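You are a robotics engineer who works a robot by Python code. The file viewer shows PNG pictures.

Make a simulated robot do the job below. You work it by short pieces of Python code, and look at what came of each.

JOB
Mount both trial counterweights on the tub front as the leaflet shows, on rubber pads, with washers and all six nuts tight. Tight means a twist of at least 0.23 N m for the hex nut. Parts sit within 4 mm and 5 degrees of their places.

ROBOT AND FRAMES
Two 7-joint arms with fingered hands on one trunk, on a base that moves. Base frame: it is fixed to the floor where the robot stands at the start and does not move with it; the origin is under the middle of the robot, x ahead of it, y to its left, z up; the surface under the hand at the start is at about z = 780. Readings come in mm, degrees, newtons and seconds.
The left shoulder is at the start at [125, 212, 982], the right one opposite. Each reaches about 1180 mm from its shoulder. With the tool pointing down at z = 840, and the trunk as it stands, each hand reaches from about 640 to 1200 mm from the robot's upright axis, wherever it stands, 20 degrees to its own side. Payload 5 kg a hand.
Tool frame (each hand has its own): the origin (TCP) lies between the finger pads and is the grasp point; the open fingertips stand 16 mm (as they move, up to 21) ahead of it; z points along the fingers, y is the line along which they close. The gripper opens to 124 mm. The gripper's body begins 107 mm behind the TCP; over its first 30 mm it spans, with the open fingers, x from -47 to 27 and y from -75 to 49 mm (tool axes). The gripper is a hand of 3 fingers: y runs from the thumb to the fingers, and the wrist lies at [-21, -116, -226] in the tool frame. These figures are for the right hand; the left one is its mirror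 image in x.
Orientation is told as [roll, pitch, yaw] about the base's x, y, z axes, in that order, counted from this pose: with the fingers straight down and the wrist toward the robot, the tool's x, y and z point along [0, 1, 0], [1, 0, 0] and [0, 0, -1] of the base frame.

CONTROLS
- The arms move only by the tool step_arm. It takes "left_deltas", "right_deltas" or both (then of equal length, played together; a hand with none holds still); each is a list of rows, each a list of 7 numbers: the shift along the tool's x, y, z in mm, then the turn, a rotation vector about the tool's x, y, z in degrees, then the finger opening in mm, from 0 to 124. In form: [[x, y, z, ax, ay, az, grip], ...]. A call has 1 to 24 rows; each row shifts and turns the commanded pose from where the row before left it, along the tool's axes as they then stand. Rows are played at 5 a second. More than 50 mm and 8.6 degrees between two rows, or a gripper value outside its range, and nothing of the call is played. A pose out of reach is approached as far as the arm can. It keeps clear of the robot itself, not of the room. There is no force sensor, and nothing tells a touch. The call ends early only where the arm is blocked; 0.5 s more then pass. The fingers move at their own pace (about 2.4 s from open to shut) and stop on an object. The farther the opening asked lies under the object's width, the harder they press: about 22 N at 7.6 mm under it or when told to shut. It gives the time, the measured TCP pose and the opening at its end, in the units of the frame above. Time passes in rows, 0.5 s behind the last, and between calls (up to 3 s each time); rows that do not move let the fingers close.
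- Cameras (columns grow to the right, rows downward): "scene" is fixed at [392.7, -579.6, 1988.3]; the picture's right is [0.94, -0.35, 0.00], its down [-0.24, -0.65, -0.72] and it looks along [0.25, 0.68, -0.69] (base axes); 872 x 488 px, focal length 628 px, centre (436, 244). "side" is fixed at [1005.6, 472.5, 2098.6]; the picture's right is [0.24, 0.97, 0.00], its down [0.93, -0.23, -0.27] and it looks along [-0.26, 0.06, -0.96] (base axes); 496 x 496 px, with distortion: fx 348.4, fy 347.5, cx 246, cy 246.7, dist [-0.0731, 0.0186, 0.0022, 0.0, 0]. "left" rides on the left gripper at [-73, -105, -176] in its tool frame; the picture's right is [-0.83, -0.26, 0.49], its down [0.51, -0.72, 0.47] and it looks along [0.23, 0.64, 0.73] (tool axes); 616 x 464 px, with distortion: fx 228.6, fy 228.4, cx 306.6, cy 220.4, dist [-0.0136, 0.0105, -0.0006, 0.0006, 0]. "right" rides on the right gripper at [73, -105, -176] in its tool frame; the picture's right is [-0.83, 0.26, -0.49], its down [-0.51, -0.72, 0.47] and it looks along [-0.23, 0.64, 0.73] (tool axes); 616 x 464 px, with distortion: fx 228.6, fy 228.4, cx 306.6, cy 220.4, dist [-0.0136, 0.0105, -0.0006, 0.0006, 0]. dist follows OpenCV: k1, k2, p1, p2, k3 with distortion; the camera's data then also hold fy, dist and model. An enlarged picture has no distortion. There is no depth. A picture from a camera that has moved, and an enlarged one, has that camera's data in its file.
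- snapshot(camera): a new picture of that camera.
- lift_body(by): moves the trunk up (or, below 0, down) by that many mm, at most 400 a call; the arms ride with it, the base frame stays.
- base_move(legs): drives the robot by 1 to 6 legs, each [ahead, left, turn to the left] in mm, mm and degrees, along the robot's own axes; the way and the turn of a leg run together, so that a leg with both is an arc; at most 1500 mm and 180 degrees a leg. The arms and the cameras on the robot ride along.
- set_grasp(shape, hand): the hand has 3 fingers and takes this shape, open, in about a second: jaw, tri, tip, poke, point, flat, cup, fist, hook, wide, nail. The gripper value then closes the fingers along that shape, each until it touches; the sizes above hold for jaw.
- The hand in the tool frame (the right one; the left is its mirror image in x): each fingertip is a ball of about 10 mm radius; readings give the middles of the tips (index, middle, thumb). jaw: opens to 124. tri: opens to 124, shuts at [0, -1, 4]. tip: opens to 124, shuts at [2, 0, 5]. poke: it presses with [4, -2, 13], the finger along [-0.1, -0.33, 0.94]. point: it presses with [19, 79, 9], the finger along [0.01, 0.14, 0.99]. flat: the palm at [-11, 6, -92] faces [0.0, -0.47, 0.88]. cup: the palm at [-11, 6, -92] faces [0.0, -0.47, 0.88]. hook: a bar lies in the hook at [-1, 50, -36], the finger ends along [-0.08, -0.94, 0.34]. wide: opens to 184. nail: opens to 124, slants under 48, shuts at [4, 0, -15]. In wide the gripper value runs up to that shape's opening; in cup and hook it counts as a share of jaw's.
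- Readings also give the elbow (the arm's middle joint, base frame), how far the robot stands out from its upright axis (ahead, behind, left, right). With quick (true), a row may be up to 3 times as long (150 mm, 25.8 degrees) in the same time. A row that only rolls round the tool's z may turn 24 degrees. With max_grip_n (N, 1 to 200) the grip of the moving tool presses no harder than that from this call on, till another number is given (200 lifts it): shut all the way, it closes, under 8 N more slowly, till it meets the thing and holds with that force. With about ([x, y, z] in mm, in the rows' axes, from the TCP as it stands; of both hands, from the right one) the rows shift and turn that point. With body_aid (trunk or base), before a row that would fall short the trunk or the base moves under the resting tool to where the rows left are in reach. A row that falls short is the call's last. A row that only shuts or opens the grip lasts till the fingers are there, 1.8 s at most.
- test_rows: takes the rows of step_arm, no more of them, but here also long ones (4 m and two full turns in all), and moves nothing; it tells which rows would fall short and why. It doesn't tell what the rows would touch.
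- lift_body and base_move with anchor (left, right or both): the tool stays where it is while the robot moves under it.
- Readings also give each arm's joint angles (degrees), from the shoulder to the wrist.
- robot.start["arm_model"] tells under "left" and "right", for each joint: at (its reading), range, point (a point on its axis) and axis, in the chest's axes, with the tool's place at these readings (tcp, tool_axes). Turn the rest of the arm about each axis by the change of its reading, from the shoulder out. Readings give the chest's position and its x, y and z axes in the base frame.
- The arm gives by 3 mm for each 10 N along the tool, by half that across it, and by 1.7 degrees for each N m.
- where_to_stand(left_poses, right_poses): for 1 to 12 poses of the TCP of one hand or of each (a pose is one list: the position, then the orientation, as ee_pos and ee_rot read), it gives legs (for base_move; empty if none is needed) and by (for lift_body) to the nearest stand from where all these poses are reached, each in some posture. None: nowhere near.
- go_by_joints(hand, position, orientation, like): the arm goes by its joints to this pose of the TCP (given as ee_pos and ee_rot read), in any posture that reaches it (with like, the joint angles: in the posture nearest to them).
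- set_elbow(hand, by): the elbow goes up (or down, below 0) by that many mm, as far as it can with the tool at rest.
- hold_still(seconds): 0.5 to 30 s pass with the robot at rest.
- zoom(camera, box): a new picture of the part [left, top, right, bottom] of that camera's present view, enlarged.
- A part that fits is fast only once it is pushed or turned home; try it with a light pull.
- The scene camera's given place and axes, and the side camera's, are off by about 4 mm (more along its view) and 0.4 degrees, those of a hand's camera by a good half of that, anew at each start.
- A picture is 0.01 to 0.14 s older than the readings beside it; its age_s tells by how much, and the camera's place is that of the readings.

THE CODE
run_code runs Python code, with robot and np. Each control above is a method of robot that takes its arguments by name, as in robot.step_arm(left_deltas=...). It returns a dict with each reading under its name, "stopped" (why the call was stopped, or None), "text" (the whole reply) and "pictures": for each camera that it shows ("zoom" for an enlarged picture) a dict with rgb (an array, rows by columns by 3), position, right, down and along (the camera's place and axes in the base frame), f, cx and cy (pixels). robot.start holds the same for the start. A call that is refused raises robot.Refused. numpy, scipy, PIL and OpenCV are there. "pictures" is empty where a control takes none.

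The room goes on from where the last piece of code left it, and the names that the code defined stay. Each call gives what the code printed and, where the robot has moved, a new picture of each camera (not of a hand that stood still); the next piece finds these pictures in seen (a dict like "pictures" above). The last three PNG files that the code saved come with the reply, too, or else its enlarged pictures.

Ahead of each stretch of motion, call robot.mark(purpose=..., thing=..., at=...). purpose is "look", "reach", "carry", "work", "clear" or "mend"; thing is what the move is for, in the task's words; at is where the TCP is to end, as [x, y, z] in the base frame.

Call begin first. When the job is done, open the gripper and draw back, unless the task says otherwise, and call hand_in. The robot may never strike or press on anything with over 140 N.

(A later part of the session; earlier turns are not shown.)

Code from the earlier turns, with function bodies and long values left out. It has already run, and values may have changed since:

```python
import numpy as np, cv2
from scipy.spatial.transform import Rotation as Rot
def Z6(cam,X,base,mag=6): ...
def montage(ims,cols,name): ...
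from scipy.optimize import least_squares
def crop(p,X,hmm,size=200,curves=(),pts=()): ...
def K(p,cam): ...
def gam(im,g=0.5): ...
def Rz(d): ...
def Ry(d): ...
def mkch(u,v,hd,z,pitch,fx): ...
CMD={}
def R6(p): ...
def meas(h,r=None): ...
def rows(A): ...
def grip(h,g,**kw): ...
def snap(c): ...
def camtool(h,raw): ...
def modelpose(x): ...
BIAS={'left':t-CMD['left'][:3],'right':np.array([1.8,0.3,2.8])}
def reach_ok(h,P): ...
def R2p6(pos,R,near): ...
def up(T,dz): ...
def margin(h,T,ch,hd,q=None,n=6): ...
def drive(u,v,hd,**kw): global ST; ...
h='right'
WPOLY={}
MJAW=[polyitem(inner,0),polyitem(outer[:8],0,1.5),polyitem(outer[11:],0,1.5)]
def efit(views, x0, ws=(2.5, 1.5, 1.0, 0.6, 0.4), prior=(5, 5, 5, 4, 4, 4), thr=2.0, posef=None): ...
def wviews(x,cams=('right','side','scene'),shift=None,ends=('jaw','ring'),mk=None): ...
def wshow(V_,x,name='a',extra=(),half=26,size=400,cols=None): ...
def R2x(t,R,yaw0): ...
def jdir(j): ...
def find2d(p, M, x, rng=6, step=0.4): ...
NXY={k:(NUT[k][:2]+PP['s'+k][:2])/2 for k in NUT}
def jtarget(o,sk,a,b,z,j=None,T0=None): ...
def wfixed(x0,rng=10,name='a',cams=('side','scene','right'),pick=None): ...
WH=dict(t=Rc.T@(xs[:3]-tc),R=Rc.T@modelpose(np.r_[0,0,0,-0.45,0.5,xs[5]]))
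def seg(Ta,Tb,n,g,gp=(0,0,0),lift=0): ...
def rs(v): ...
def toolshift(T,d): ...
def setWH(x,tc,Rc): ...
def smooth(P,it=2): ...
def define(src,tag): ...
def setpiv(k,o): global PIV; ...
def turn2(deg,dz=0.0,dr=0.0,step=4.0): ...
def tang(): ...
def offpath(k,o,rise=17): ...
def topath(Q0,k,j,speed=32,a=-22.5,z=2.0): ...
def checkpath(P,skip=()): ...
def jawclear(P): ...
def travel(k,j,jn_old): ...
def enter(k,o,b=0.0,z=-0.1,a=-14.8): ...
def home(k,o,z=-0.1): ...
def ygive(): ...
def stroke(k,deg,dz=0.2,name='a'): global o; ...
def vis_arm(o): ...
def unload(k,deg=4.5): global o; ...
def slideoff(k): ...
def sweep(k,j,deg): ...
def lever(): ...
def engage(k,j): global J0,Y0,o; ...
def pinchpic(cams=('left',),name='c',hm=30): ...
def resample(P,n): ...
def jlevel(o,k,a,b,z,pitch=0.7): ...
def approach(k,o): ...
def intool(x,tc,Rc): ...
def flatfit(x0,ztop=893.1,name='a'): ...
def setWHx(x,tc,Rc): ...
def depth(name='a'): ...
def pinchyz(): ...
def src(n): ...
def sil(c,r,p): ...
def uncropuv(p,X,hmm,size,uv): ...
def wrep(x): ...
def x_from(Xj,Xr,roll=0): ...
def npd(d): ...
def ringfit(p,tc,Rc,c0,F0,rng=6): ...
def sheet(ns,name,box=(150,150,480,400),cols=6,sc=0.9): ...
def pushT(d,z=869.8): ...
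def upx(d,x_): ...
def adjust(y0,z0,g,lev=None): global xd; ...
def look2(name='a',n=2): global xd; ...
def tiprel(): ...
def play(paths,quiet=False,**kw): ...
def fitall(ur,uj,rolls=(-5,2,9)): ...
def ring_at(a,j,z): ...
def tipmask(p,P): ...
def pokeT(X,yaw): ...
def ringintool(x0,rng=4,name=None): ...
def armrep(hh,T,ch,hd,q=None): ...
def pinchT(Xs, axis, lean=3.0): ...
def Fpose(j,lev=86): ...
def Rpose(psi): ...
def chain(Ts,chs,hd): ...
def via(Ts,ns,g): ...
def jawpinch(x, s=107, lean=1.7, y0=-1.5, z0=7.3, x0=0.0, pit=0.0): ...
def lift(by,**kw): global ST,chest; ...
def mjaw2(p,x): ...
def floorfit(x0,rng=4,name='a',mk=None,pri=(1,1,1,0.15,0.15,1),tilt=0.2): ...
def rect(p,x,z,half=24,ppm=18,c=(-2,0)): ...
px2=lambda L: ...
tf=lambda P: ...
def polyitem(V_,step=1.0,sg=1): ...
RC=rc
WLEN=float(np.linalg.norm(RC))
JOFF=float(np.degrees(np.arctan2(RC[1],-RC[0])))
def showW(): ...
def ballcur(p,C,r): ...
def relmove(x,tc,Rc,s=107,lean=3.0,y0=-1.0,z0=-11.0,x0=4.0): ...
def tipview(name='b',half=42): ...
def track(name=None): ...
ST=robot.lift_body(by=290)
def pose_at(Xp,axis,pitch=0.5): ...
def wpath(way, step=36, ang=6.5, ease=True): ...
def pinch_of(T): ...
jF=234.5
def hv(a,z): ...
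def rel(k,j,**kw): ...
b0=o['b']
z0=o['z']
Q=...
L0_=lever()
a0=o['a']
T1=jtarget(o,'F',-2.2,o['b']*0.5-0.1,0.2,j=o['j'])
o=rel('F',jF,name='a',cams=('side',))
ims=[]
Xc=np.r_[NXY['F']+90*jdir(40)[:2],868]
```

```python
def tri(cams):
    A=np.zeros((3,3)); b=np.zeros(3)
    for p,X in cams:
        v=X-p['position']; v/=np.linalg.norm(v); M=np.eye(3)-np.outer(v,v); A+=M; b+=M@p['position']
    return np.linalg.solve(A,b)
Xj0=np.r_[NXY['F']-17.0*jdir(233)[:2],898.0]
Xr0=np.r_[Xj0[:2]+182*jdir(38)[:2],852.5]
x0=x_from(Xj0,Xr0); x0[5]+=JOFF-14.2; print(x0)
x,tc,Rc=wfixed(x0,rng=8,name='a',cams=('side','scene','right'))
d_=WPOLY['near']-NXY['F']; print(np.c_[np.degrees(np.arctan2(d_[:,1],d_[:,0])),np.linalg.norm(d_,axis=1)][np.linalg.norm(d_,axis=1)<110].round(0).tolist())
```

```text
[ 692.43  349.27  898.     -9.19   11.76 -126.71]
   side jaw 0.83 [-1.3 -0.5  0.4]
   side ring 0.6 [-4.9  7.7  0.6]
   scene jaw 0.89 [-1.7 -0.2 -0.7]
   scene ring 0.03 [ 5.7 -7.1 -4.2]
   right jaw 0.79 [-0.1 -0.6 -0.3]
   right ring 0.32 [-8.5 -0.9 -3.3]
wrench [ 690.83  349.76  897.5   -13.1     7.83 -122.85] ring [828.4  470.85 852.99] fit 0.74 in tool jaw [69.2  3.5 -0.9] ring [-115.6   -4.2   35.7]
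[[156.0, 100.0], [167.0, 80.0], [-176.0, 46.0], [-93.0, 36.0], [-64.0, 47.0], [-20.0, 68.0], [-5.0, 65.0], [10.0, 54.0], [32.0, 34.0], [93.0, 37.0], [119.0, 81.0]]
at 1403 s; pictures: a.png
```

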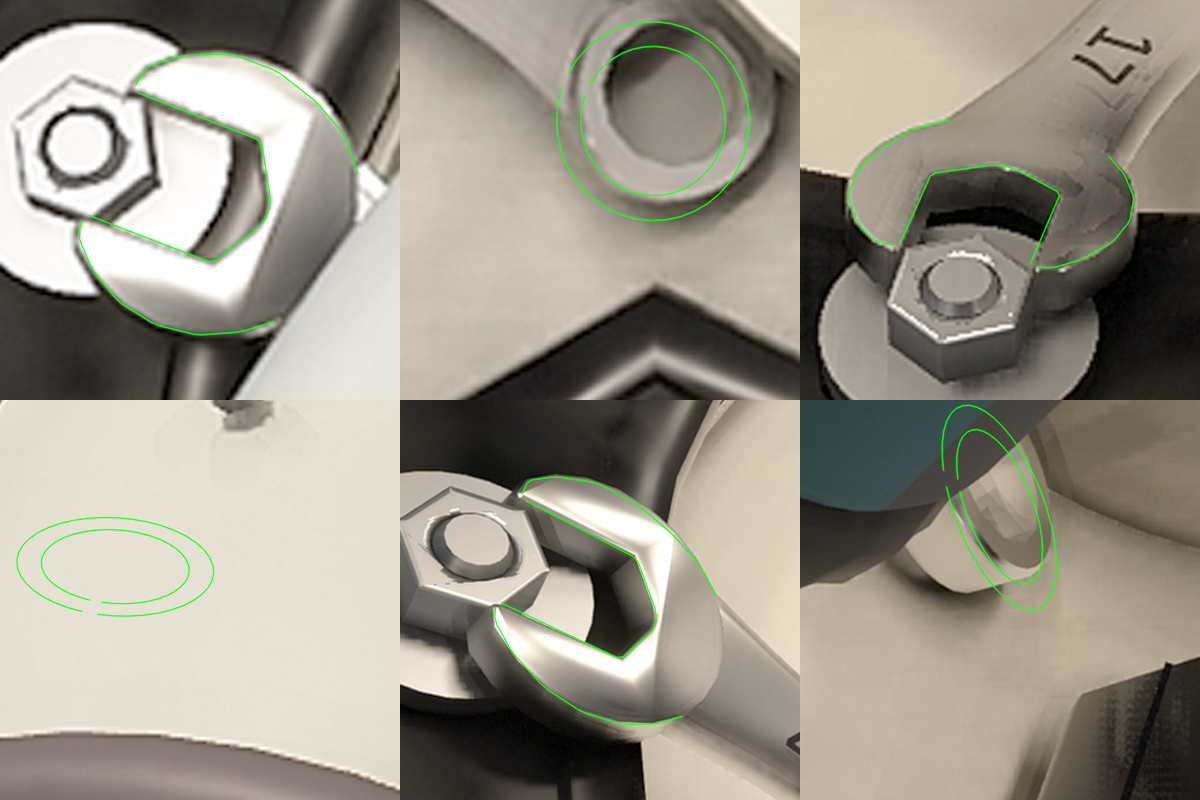

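```python
x,tc,Rc=wfixed(x,rng=4,name='a',cams=('side','scene','right'))
XRAMP=x.copy(); Rw=modelpose(x); e=-Rw@np.r_[RC,0]/WLEN; sd=np.cross(Rw[:,2],e)
print('slope %.1f roll %.1f axis %.1f'%(np.degrees(np.arcsin(e[2])),np.degrees(np.arcsin(sd[2])),np.degrees(np.arctan2(e[1],e[0]))%360))
def deep(x,s=90,lean=2.0,y0=-1.5,z0=1.5,x0=0.0,pit=0.0):
    # jaw end toward tool +x; the model plane at s lies at tool (x0,y0,z0)
    R=modelpose(x); e=-R@np.r_[RC,0]/WLEN; n=R[:,2]
    Rh=np.c_[e,np.cross(-n,e),-n]@Rot.from_rotvec([-np.radians(lean),np.radians(pit),0]).as_matrix(); X=x[:3]+R@np.r_[RC*(1-s/WLEN),0]
    T=R2p6(X-Rh@[x0,y0,z0],Rh,CMD[h][5]); T[:3]-=BIAS[h]; return T
TD=deep(x); print(TD)
print(robot.test_rows(right_deltas=rows(seg(CMD[h],TD,4,30)))['text'][:600])
for bu,bv in ((3,89),(60,89),(100,100),(140,110)):
    ch=mkch(bu,bv,23,1290,23.4,39); print(bu,bv,[ (margin(h,T,ch,23)[0],margin(h,T,ch,23)[1][3].round()) for T in (TD,Fpose(235.4,100),Fpose(150,100),Rpose(204))])
```

```text
side jaw 0.88 [ 0.4  0.2 -0.1]
   side ring 0.84 [-3.   4.   0.4]
   scene jaw 0.89 [ 0. -0.  0.]
   scene ring 0.03 [-3.2  1.3 -0. ]
   right jaw 0.92 [ 0.  0. -0.]
   right ring 0.39 [-0.8  1.2  1.1]
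wrench [ 690.89  349.74  897.28  -11.89    6.88 -121.61] ring [826.34 474.74 857.33] fit 0.76 in tool jaw [69.1  3.5 -0.7] ring [-116.6    0.7   32. ]
slope 13.1 roll 3.9 axis 222.6
[761.29 415.82 875.78 -10.42   8.26 132.87]
right hand would fall short: row 4 (row 4: the arm is stretched; short by 6.0 mm and 3.0 degrees; the last pose is in reach with the trunk moved by -50.0 mm; with body_aid the robot looks for a place from which the rows are in reach)
right fingertips at the last pose, as now bent (base frame): [[753.0, 420.0, 891.0], [781.0, 431.0, 930.0], [767.0, 411.0, 894.0]]
3 89 [(-10, np.float64(9.0)), (27, np.float64(47.0)), (62, np.float64(97.0)), (21, np.float64(71.0))]
60 89 [(23, np.float64(43.0)), (43, np.float64(64.0)), (60, np.float64(107.0)), (23, np.float64(83.0))]
100 100 [(31, np.float64(57.0)), (45, np.float64(74.0)), (60, np.float64(113.0)), (23, np.float64(90.0))]
140 110 [(34, np.float64(68.0)), (48, np.float64(83.0)), (50, np.float64(119.0)), (23, np.float64(97.0))]
at 1403 s; pictures: scene, side, a.png
```

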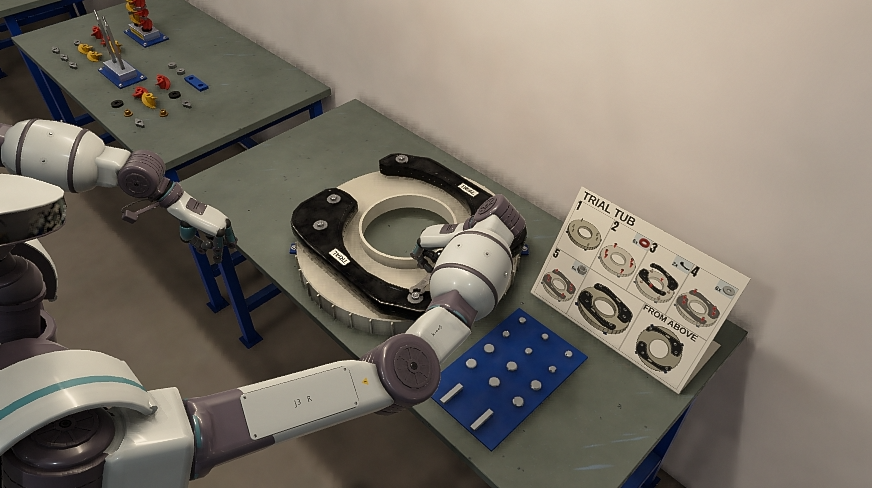

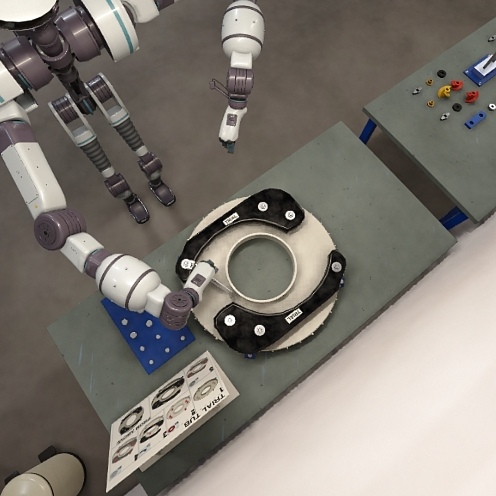

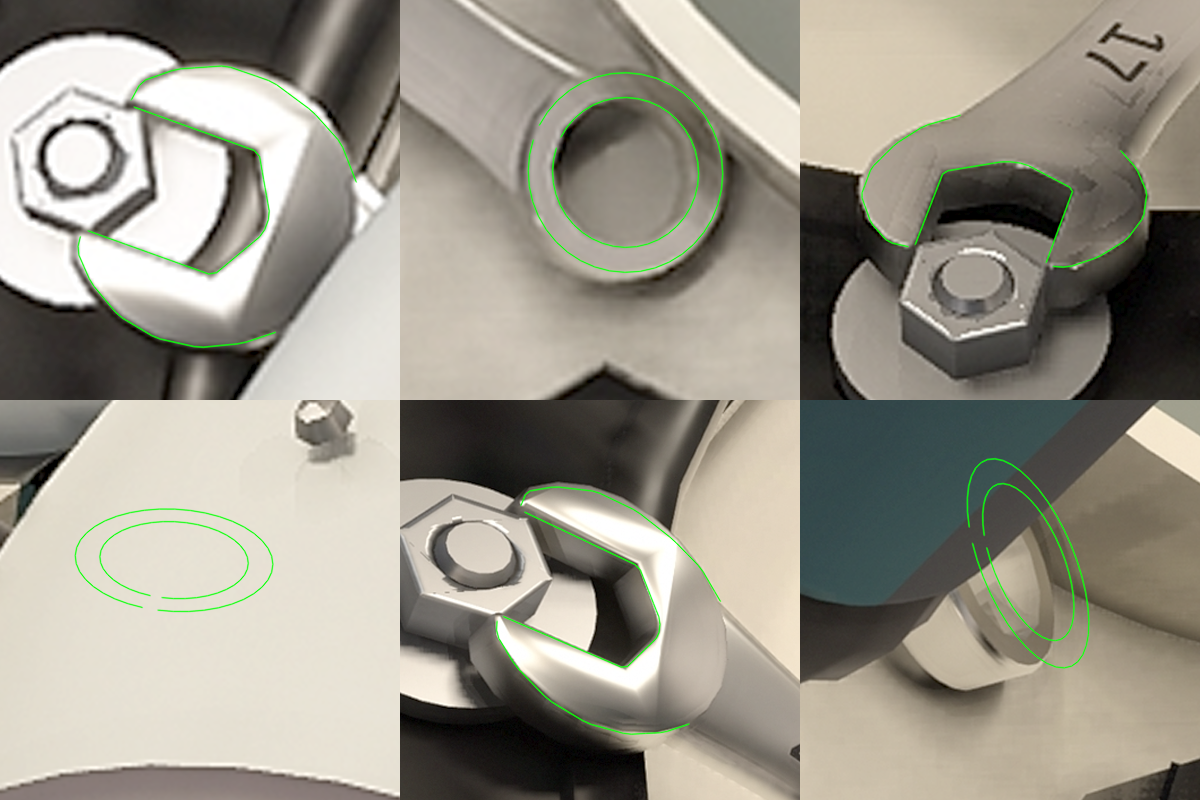

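```python
def rampfit(x0,cams=('side','scene','right'),name='a',rng=3):
    V_,raw=wviews(x0,cams=cams); keep=[]; tg=[]; Rm=modelpose(x0)
    for v in V_:
        p,M=v[0],v[1]; jaw=M is MJAW; loc=np.zeros(3) if jaw else np.r_[RC,3]
        M2=mjaw2(p,x0) if jaw and p['cam']==h else M
        D,s=find2d(p,M2,x0,rng,0.4); X=x0[:3]+Rm@loc+D; r=X-p['position']; print('  ',p['cam'],'jaw' if jaw else 'ring',round(s,2),D.round(1))
        if s>0.6: tg.append((loc,X,r/np.linalg.norm(r))); keep.append((p,M2,v[2],None))
    def low(y):
        R=modelpose(y); return (y[:3]+R@np.r_[RC,3-10.9])[2]-12.85*np.hypot(R[2,0],R[2,1])
    def posef(y):
        # y: jaw centre, roll, axis direction; the slope follows from the ring lying on the tub face
        sl=14.0
        for _ in range(4):
            R=Rz(y[4])@Ry(-sl)@Rot.from_rotvec([np.radians(y[3]),0,0]).as_matrix()@Rz(JOFF)
            sl+=np.degrees(((y[:3]+R@np.r_[RC,-7.9])[2]-12.85*np.hypot(R[2,0],R[2,1])-839.4)/(195*np.cos(np.radians(sl))))
        return y[:3],R
    e=-Rm@np.r_[RC,0]/WLEN; sd=np.cross(Rm[:,2],e); y0=np.r_[x0[:3],np.degrees(np.arcsin(sd[2])),np.degrees(np.arctan2(e[1],e[0]))]
    y1=least_squares(lambda y:np.concatenate([np.cross(y[:3]+posef(y)[1]@l-X,r)/0.5 for l,X,r in tg]+[(y-y0)/[5,5,5,2,5]]),y0,loss='soft_l1').x
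    y,fr,info=efit(keep,y1,ws=(1.2,0.8,0.5),prior=(1,1,1,3,1),posef=posef); t,R=posef(y); x=R2x(t,R,y[4]+JOFF); tc,Rc=camtool(h,raw)
    print('wrench',x.round(2),'roll %.1f axis %.1f slope %.1f'%(y[3],y[4]%360,np.degrees(np.arcsin((-R@np.r_[RC,0])[2]/WLEN))),'fit %.2f'%fr,'ring',(t+R@np.r_[RC,3]).round(1))
    if name: wshow(V_,x,name,cols=3)
    return x,tc,Rc
x,tc,Rc=rampfit(XRAMP,name='b'); XRAMP=x.copy()
TD=deep(x); print(TD)
robot.mark(purpose='mend',thing='wrench',at=[float(v) for v in TD[:3].round(0)])
T1=up(CMD[h][:6],40); T1[3:5]=0.5*(T1[3:5]+TD[3:5])
P=seg(CMD[h],T1,3,20); reach_ok(h,P); play({h:P})
ST=robot.set_grasp(shape='jaw',hand=h); CMD[h][6]=124
drive(100,95,23,anchor='right')
HDG=ST['robot x, y, heading'][2]; chest=(np.array(ST['chest position']),np.array(ST['chest axes']).T); print(ST['right_joint angles'],ST['right_ee_pos'])
x,tc,Rc=rampfit(XRAMP,name='a')
```

```text
side jaw 0.9 [ 0.3 -0.1 -0.1]
   side ring 0.82 [-0.2 -0.2  0. ]
   scene jaw 0.89 [ 0.1 -0.2 -0.1]
   scene ring 0.03 [2.5 1.3 2.1]
   right jaw 0.85 [-0.3 -0.   0.1]
   right ring 0.3 [ 0.6 -2.1 -2.3]
wrench [ 690.93  349.9   897.35  -12.84    7.74 -121.39] roll 4.1 axis 222.8 slope 14.4 fit 0.67 ring [825.3 474.7 853.3]
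[760.77 415.85 873.68 -11.37   9.13 133.07]
t 1404.0 right at [746.4  393.4  932.3   -3.17   8.03 131.91] err [ 0.7  -0.45 -0.91  0.22  0.02 -0.26] grip 17.3 tips [[5.3, 20.2, -14.6], [-12.9, -4.9, -56.9], [3.5, -20.6, -16.1]] q [93.8, 11.0, -57.6, 41.0, 97.1, -95.5, -79.5] elbow [542.6, 36.4, 1143.7]
None [51.1, 128.8, 23.1]
sync left [361.21 637.85 929.36   0.07   0.07 -24.86] was [355.78 638.93 639.25   0.12  -0.09 -24.62] rms 0.47
sync right [748.62 394.73 932.58  -3.1    7.98 132.04] was [745.7  393.85 933.21  -3.38   8.01 132.18] rms 0.32
[84.6, 23.0, -56.0, 70.7, 98.1, -92.2, -64.8] [747.7, 394.3, 933.9]
   side jaw 0.91 [ 0.3 -0.1 -0.1]
   side ring 0.81 [ 0.2 -0.2 -0. ]
   scene jaw 0.93 [ 0.5 -0.3 -0.1]
   scene ring 0.42 [-2.8  1.  -0.1]
   right jaw 0.88 [ 0.3  0.1 -0.1]
   right ring 0.53 [0.2 0.1 0.1]
wrench [ 691.11  349.9   896.85  -12.04    8.32 -121.56] roll 3.2 axis 222.8 slope 14.3 fit 0.73 ring [825.7 474.6 853.2]
at 1408 s; pictures: scene, right, left, side, b.png, a.png
```

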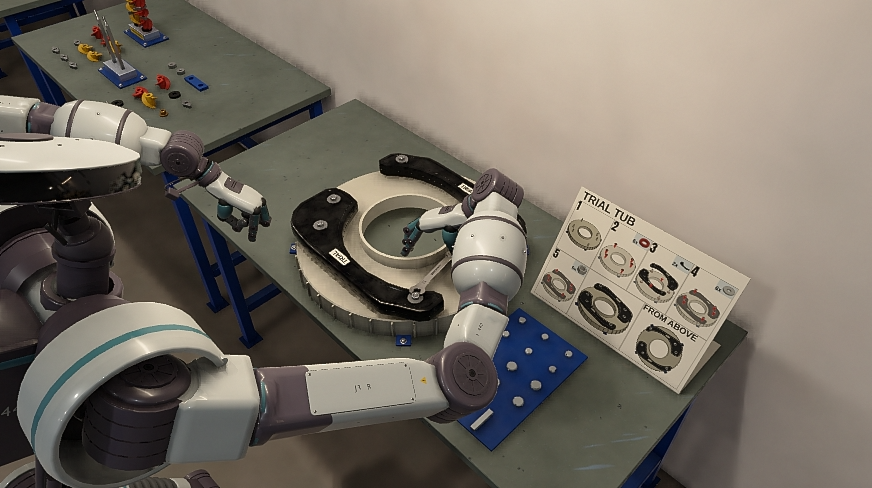

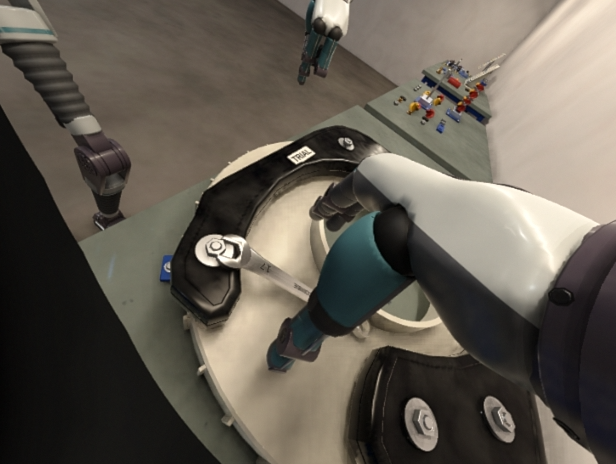

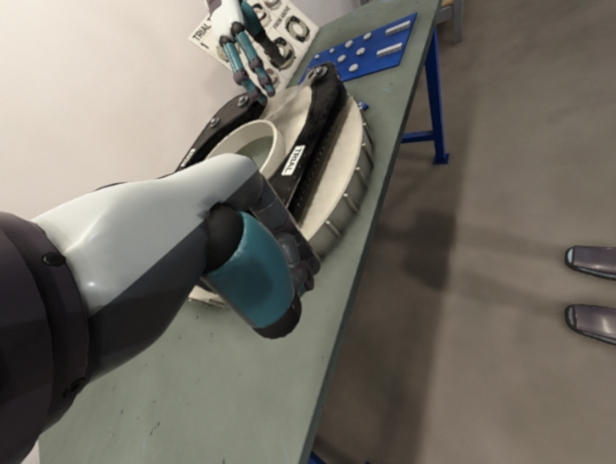

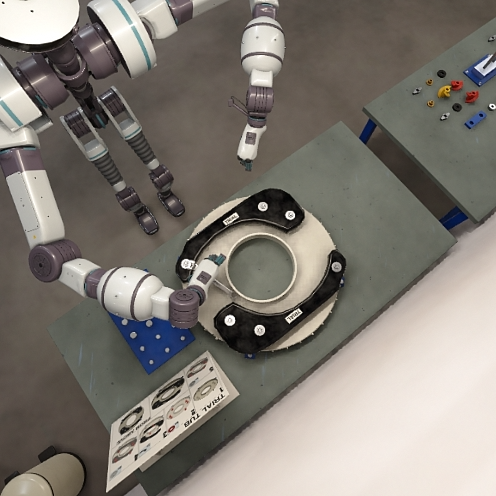

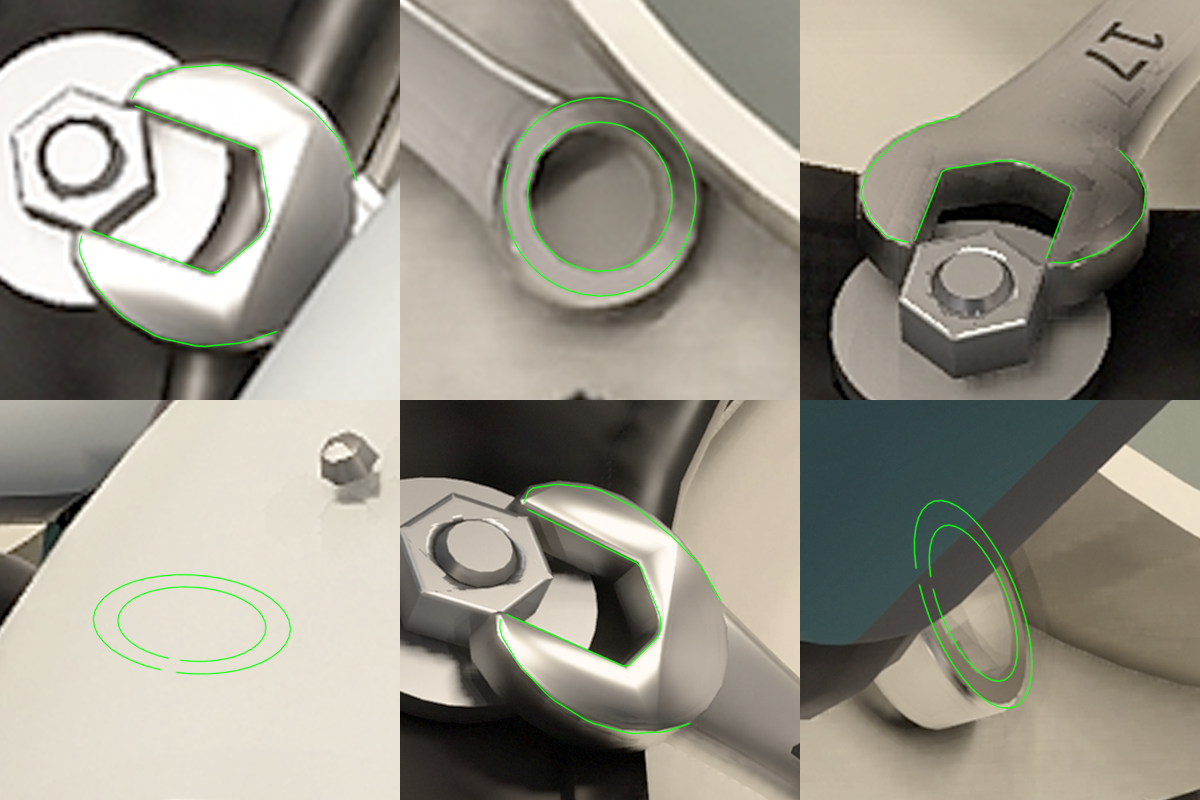

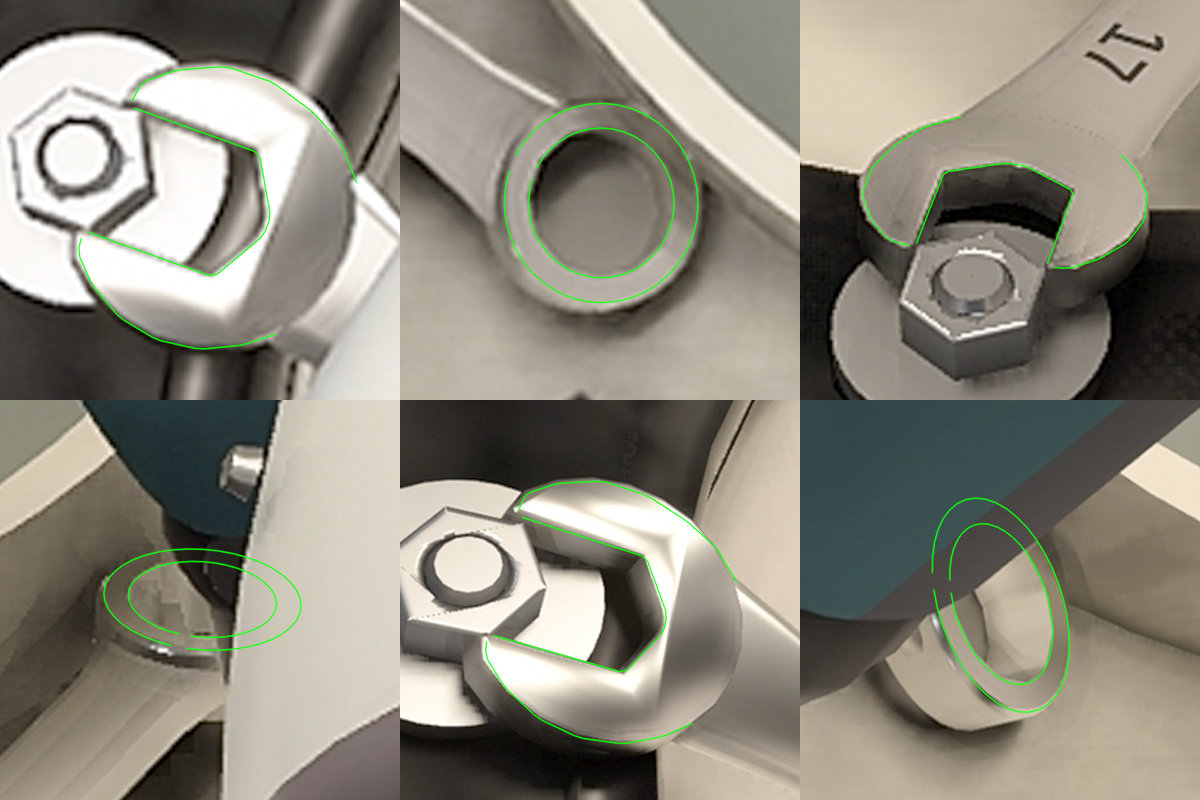

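```python
XRAMP=x.copy()
TD=deep(XRAMP,s=89,z0=3.5); Tp=toolshift(TD,[0,0,-30]); print(TD)
T0=CMD[h][:6].copy()
P=np.vstack([[np.r_[T0,124]],seg(T0,Tp,6,30)[1:],[np.r_[toolshift(TD,[0,0,-d]),30] for d in (22,13,5,0)]])
P[1:7,6]=[100,80,60,42,32,30]
reach_ok(h,P)
robot.mark(purpose='reach',thing='wrench',at=[float(v) for v in TD[:3].round(0)])
play({h:P},max_grip_n=30)
x,tc,Rc=floorfit(XRAMP,rng=4,name='a',pri=(2,2,2,1.5,1.5,1),mk=None,tilt=0.4); setWH(x,tc,Rc); showW()
def tipview(name='b',half=42,zc=4):
    raw=snap(h); tc,Rc=camtool(h,raw); tips=np.array(ST[h+'_fingertips']); Xc=tc+Rc@[0,0,zc]
    p1=K(Z6(h,Xc,K(raw,h),5),h); im1=gam(crop(p1,Xc,half,850,[ballcur(p1,tc+Rc@t_,10) for t_ in tips])[0],0.5)
    p2=K(Z6('left',Xc,K(snap('left'),'left'),6),'left'); montage([im1,gam(crop(p2,Xc,60,850,[])[0],0.5)],2,name)
tipview()
```

```text
[762.12 416.84 875.13 -10.57   9.7  132.9 ]
t 1410.2 right at [762.2  416.5  876.7  -10.4    9.43 133.26] err [ 0.08 -0.34  1.57  0.16 -0.26  0.36] grip 26.8 tips [[8.7, 21.6, 5.4], [-14.9, 23.1, 4.2], [0.2, -22.4, 3.6]] q [86.4, 15.2, -59.9, 55.7, 94.6, -95.5, -69.7] elbow [625.0, 39.8, 1091.5]
wrench [ 691.66  351.02  897.02  -12.85    7.77 -121.58] fit 0.18 [0.02, 0.48] in tool jaw [99.48 -0.77  2.98] ring [-89.1   -1.69   1.12] tc [762.24 417.87 875.64]
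   lever 99.5 plane at pinch y -1.34 z 3.58 | droop(jaw down) -0.35 swivel 0.33 roll 2.9
at 1410 s; pictures: scene, right, side, a.png, b.png
```

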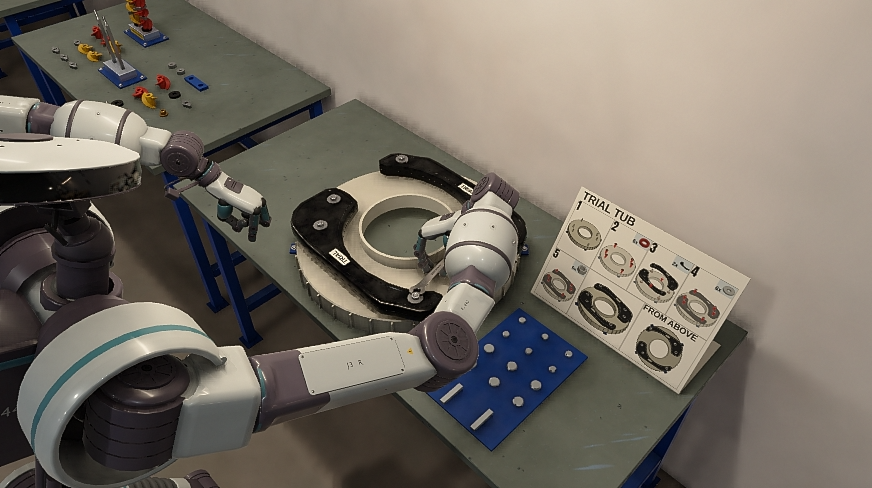

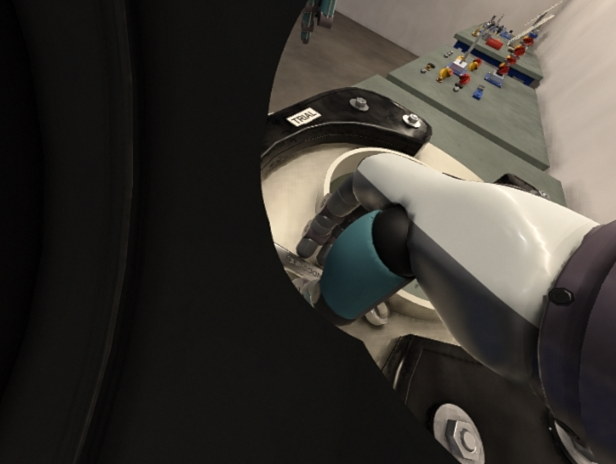

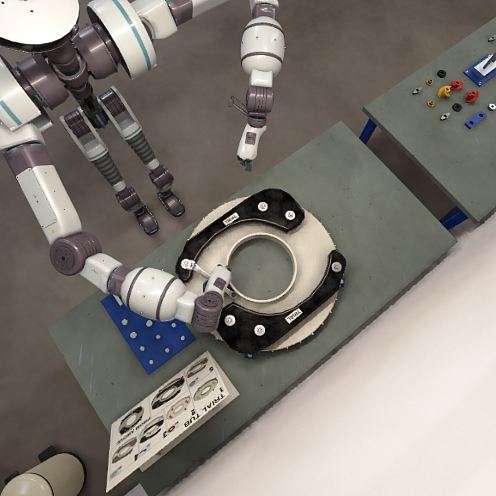

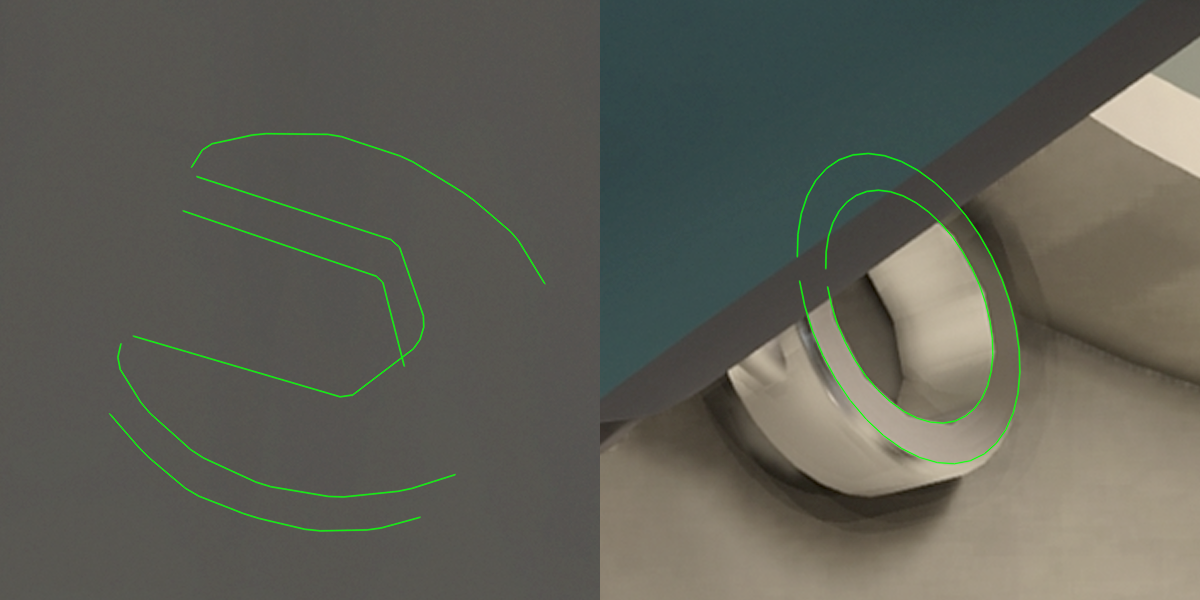

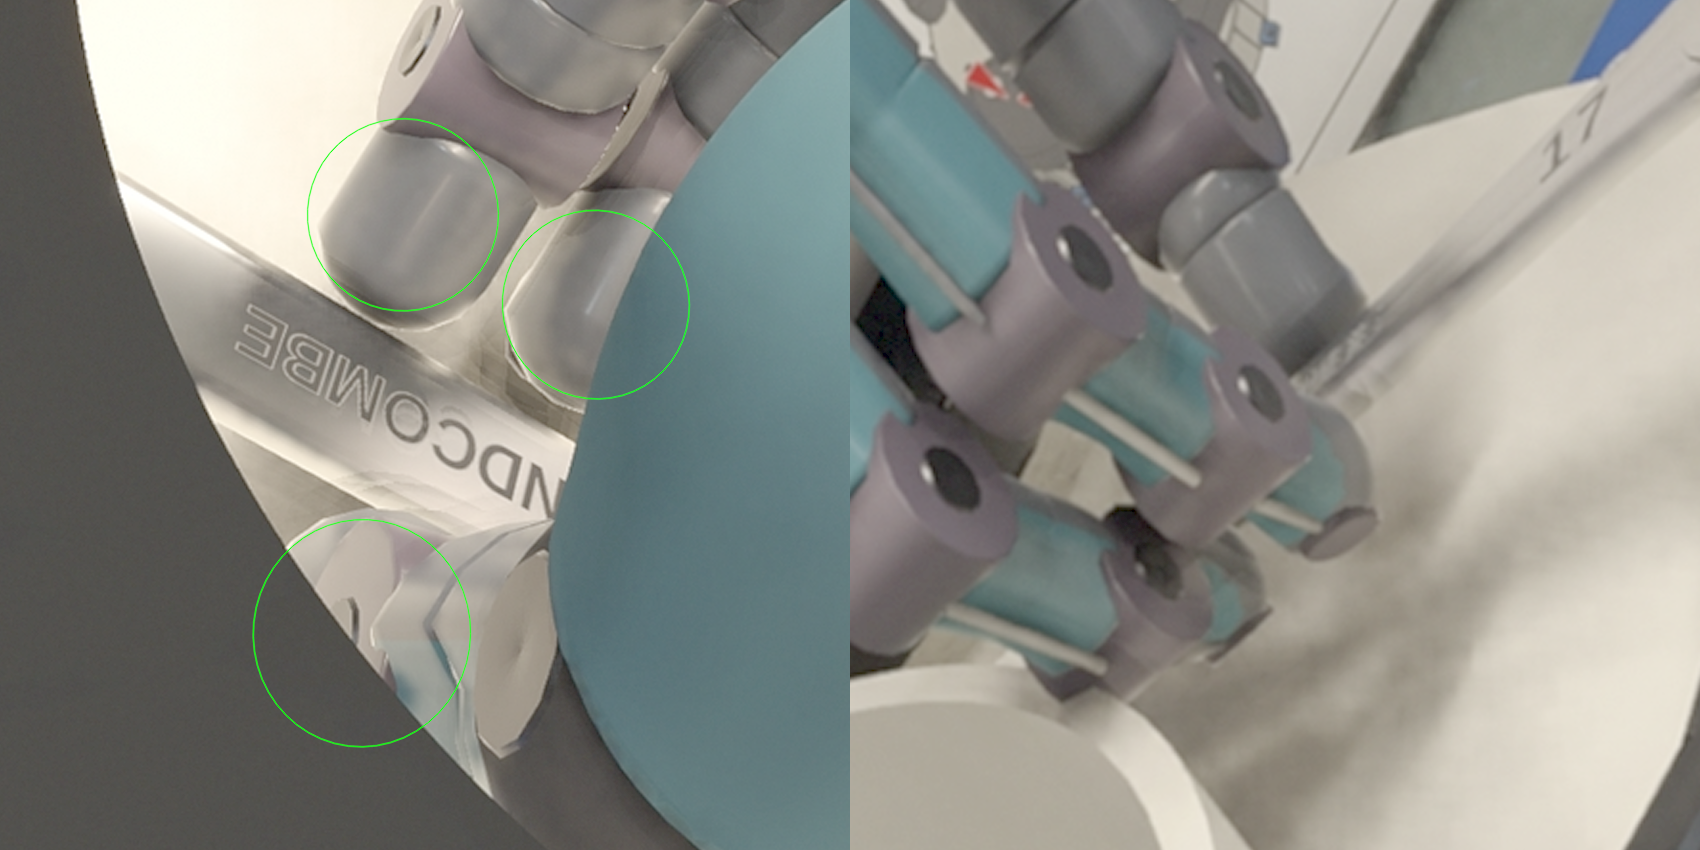

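```python
ST=robot.set_elbow(hand=h,by=100); print(ST['stopped'],ST['t'],ST['right_elbow'],ST['right_joint angles'],ST['right_ee_pos'],ST['right_grip_width'],ST['right_fingertips'])
x,tc,Rc=floorfit(XRAMP,rng=4,name='a',pri=(2,2,2,1.5,1.5,1),mk=None,tilt=0.4); setWH(x,tc,Rc); showW()
tipview()
```

```text
None 1411.6 [653.7, 29.0, 1191.5] [102.1, 18.6, -95.3, 55.8, 125.1, -80.0, -75.3] [762.5, 415.8, 876.0] 28.9 [[8.0, 24.1, 4.8], [-15.1, 23.9, 4.4], [-0.5, -26.2, 4.2]]
wrench [ 689.92  349.7   896.42  -12.3     8.17 -121.54] fit 0.61 [0.87, 0.49] in tool jaw [99.14 -0.43  3.19] ring [-89.44  -1.03   1.33] tc [760.53 416.14 875.48]
   lever 99.1 plane at pinch y -0.81 z 3.78 | droop(jaw down) -0.35 swivel 0.22 roll 2.2
at 1412 s; pictures: scene, side, a.png, b.png
```

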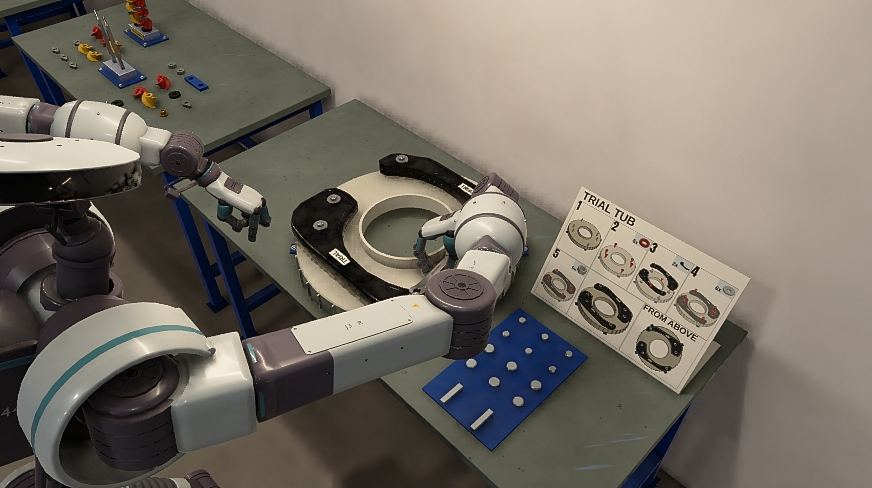

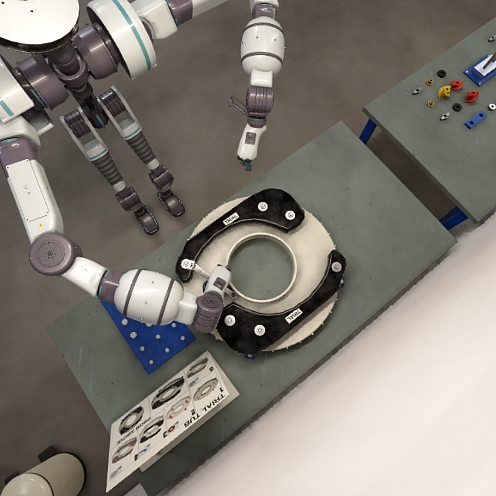

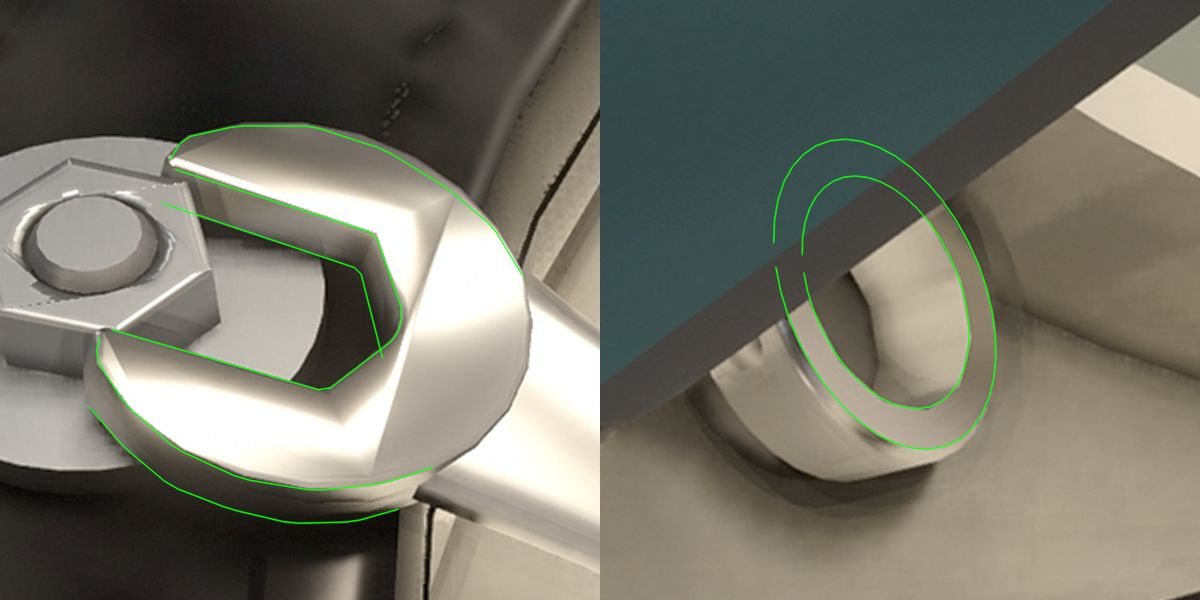

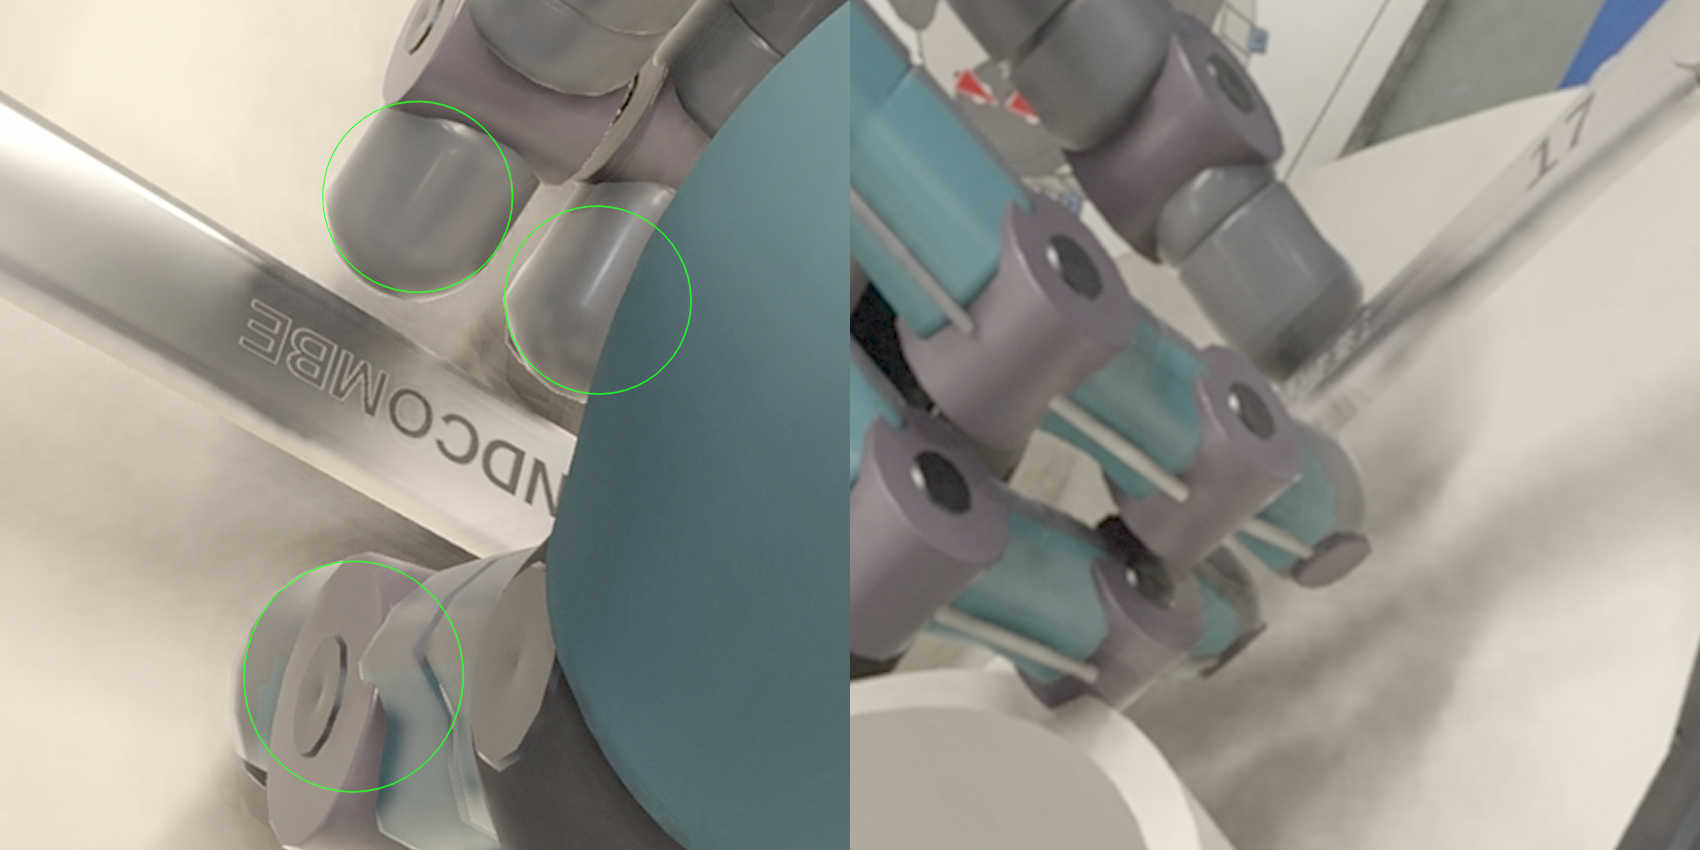

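```python
T0=CMD[h][:6].copy(); T1=toolshift(T0,[0,0.3,2.4])
play({h:np.array([np.r_[T0,30],np.r_[0.5*(T0+T1),25],np.r_[T1,22]])})
x,tc,Rc=floorfit(x,rng=3,name=None,pri=(2,2,2,1.0,1.0,1),mk=None,tilt=0.3); setWH(x,tc,Rc); showW()
zz=(WH['t']+WH['R']@np.r_[RC,0]*99.1/WLEN)[2]
assert 0.5<zz<2.4,zz
grip(h,0,max_grip_n=8)
x,tc,Rc=floorfit(x,rng=3,name='a',pri=(2,2,2,2,2,1),mk=None,tilt=0.5); setWH(x,tc,Rc); showW()
tipview(half=32)
```

```text
t 1412.5 right at [762.1  418.5  881.   -10.37   9.33 133.05] err [ 0.59  1.88  8.2   0.19 -0.37  0.15] grip 23.2 tips [[7.5, 10.6, 1.6], [-14.6, 17.6, 3.0], [1.8, -8.0, -0.7]] q [102.2, 18.4, -95.1, 55.6, 125.0, -80.1, -75.0] elbow [655.8, 28.2, 1196.7]
wrench [ 690.75  349.6   897.31  -13.05    7.74 -121.53] fit 0.65 [0.86, 0.62] in tool jaw [99.96 -1.38  7.9 ] ring [-88.63  -1.6    6.89] tc [762.3  417.89 880.83]
   lever 100.0 plane at pinch y -1.58 z 8.95 | droop(jaw down) -0.60 swivel 0.12 roll 3.0
Traceback (most recent call last):
  File "code560", line 5, in <module>
    assert 0.5<zz<2.4,zz
           ^^^^^^^^^^
AssertionError: 8.942600513362539
at 1412 s; pictures: scene, right, side, 5426_zoom.png, 5427_zoom.png
```

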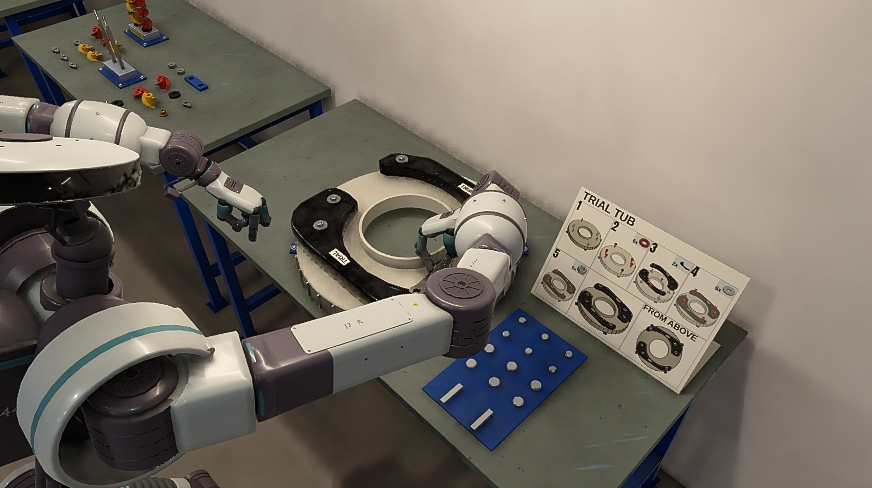

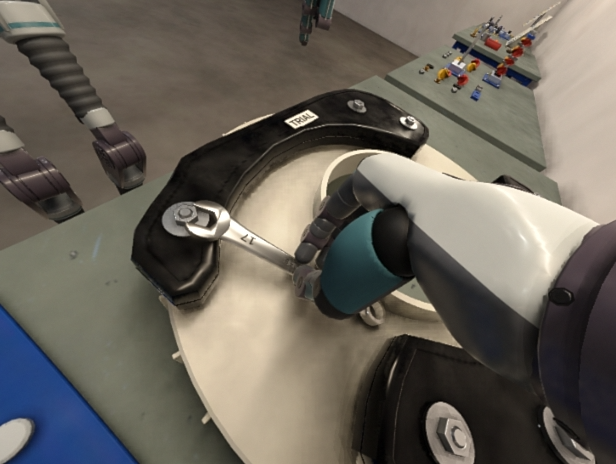

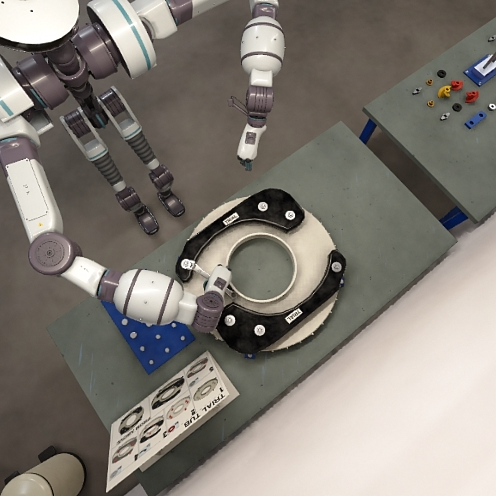

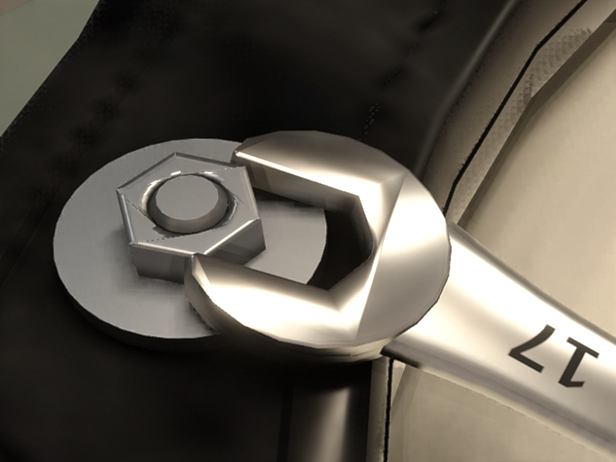

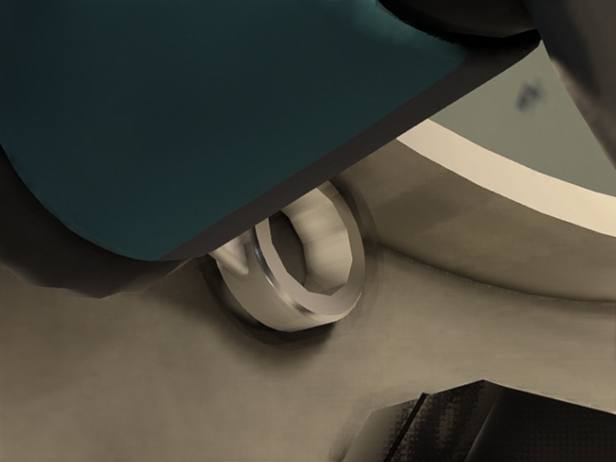

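```python
tipview('a',half=45)
Xc=CMD[h][:3]+R6(CMD[h][:6])@[-10,25,-5]
ims=[gam(crop(K(Z6(c_,Xc,K(snap(c_),c_),6),c_),Xc,55,800,[])[0],0.7) for c_ in ('scene','side')]
montage(ims,2,'b')
Rr_=R6(meas(h)); tm=meas(h)[:3]
for nm,pt,r_ in (('mid DIP',[-15,39,-10],11),('idx DIP',[9,39,-10],11),('mid tip',[-15,24,4.5],10)):
    X=tm+Rr_@pt-[0,0,7.5]; print(nm,X.round(1),'R',np.linalg.norm(X[:2]-[752.2,595.5]).round(1))
```

```text
mid DIP [747.7 458.6 878.8] R 136.9
idx DIP [730.6 442.8 884.5] R 154.2
mid tip [755.6 445.1 865. ] R 150.4
at 1412 s; pictures: a.png, b.png
```

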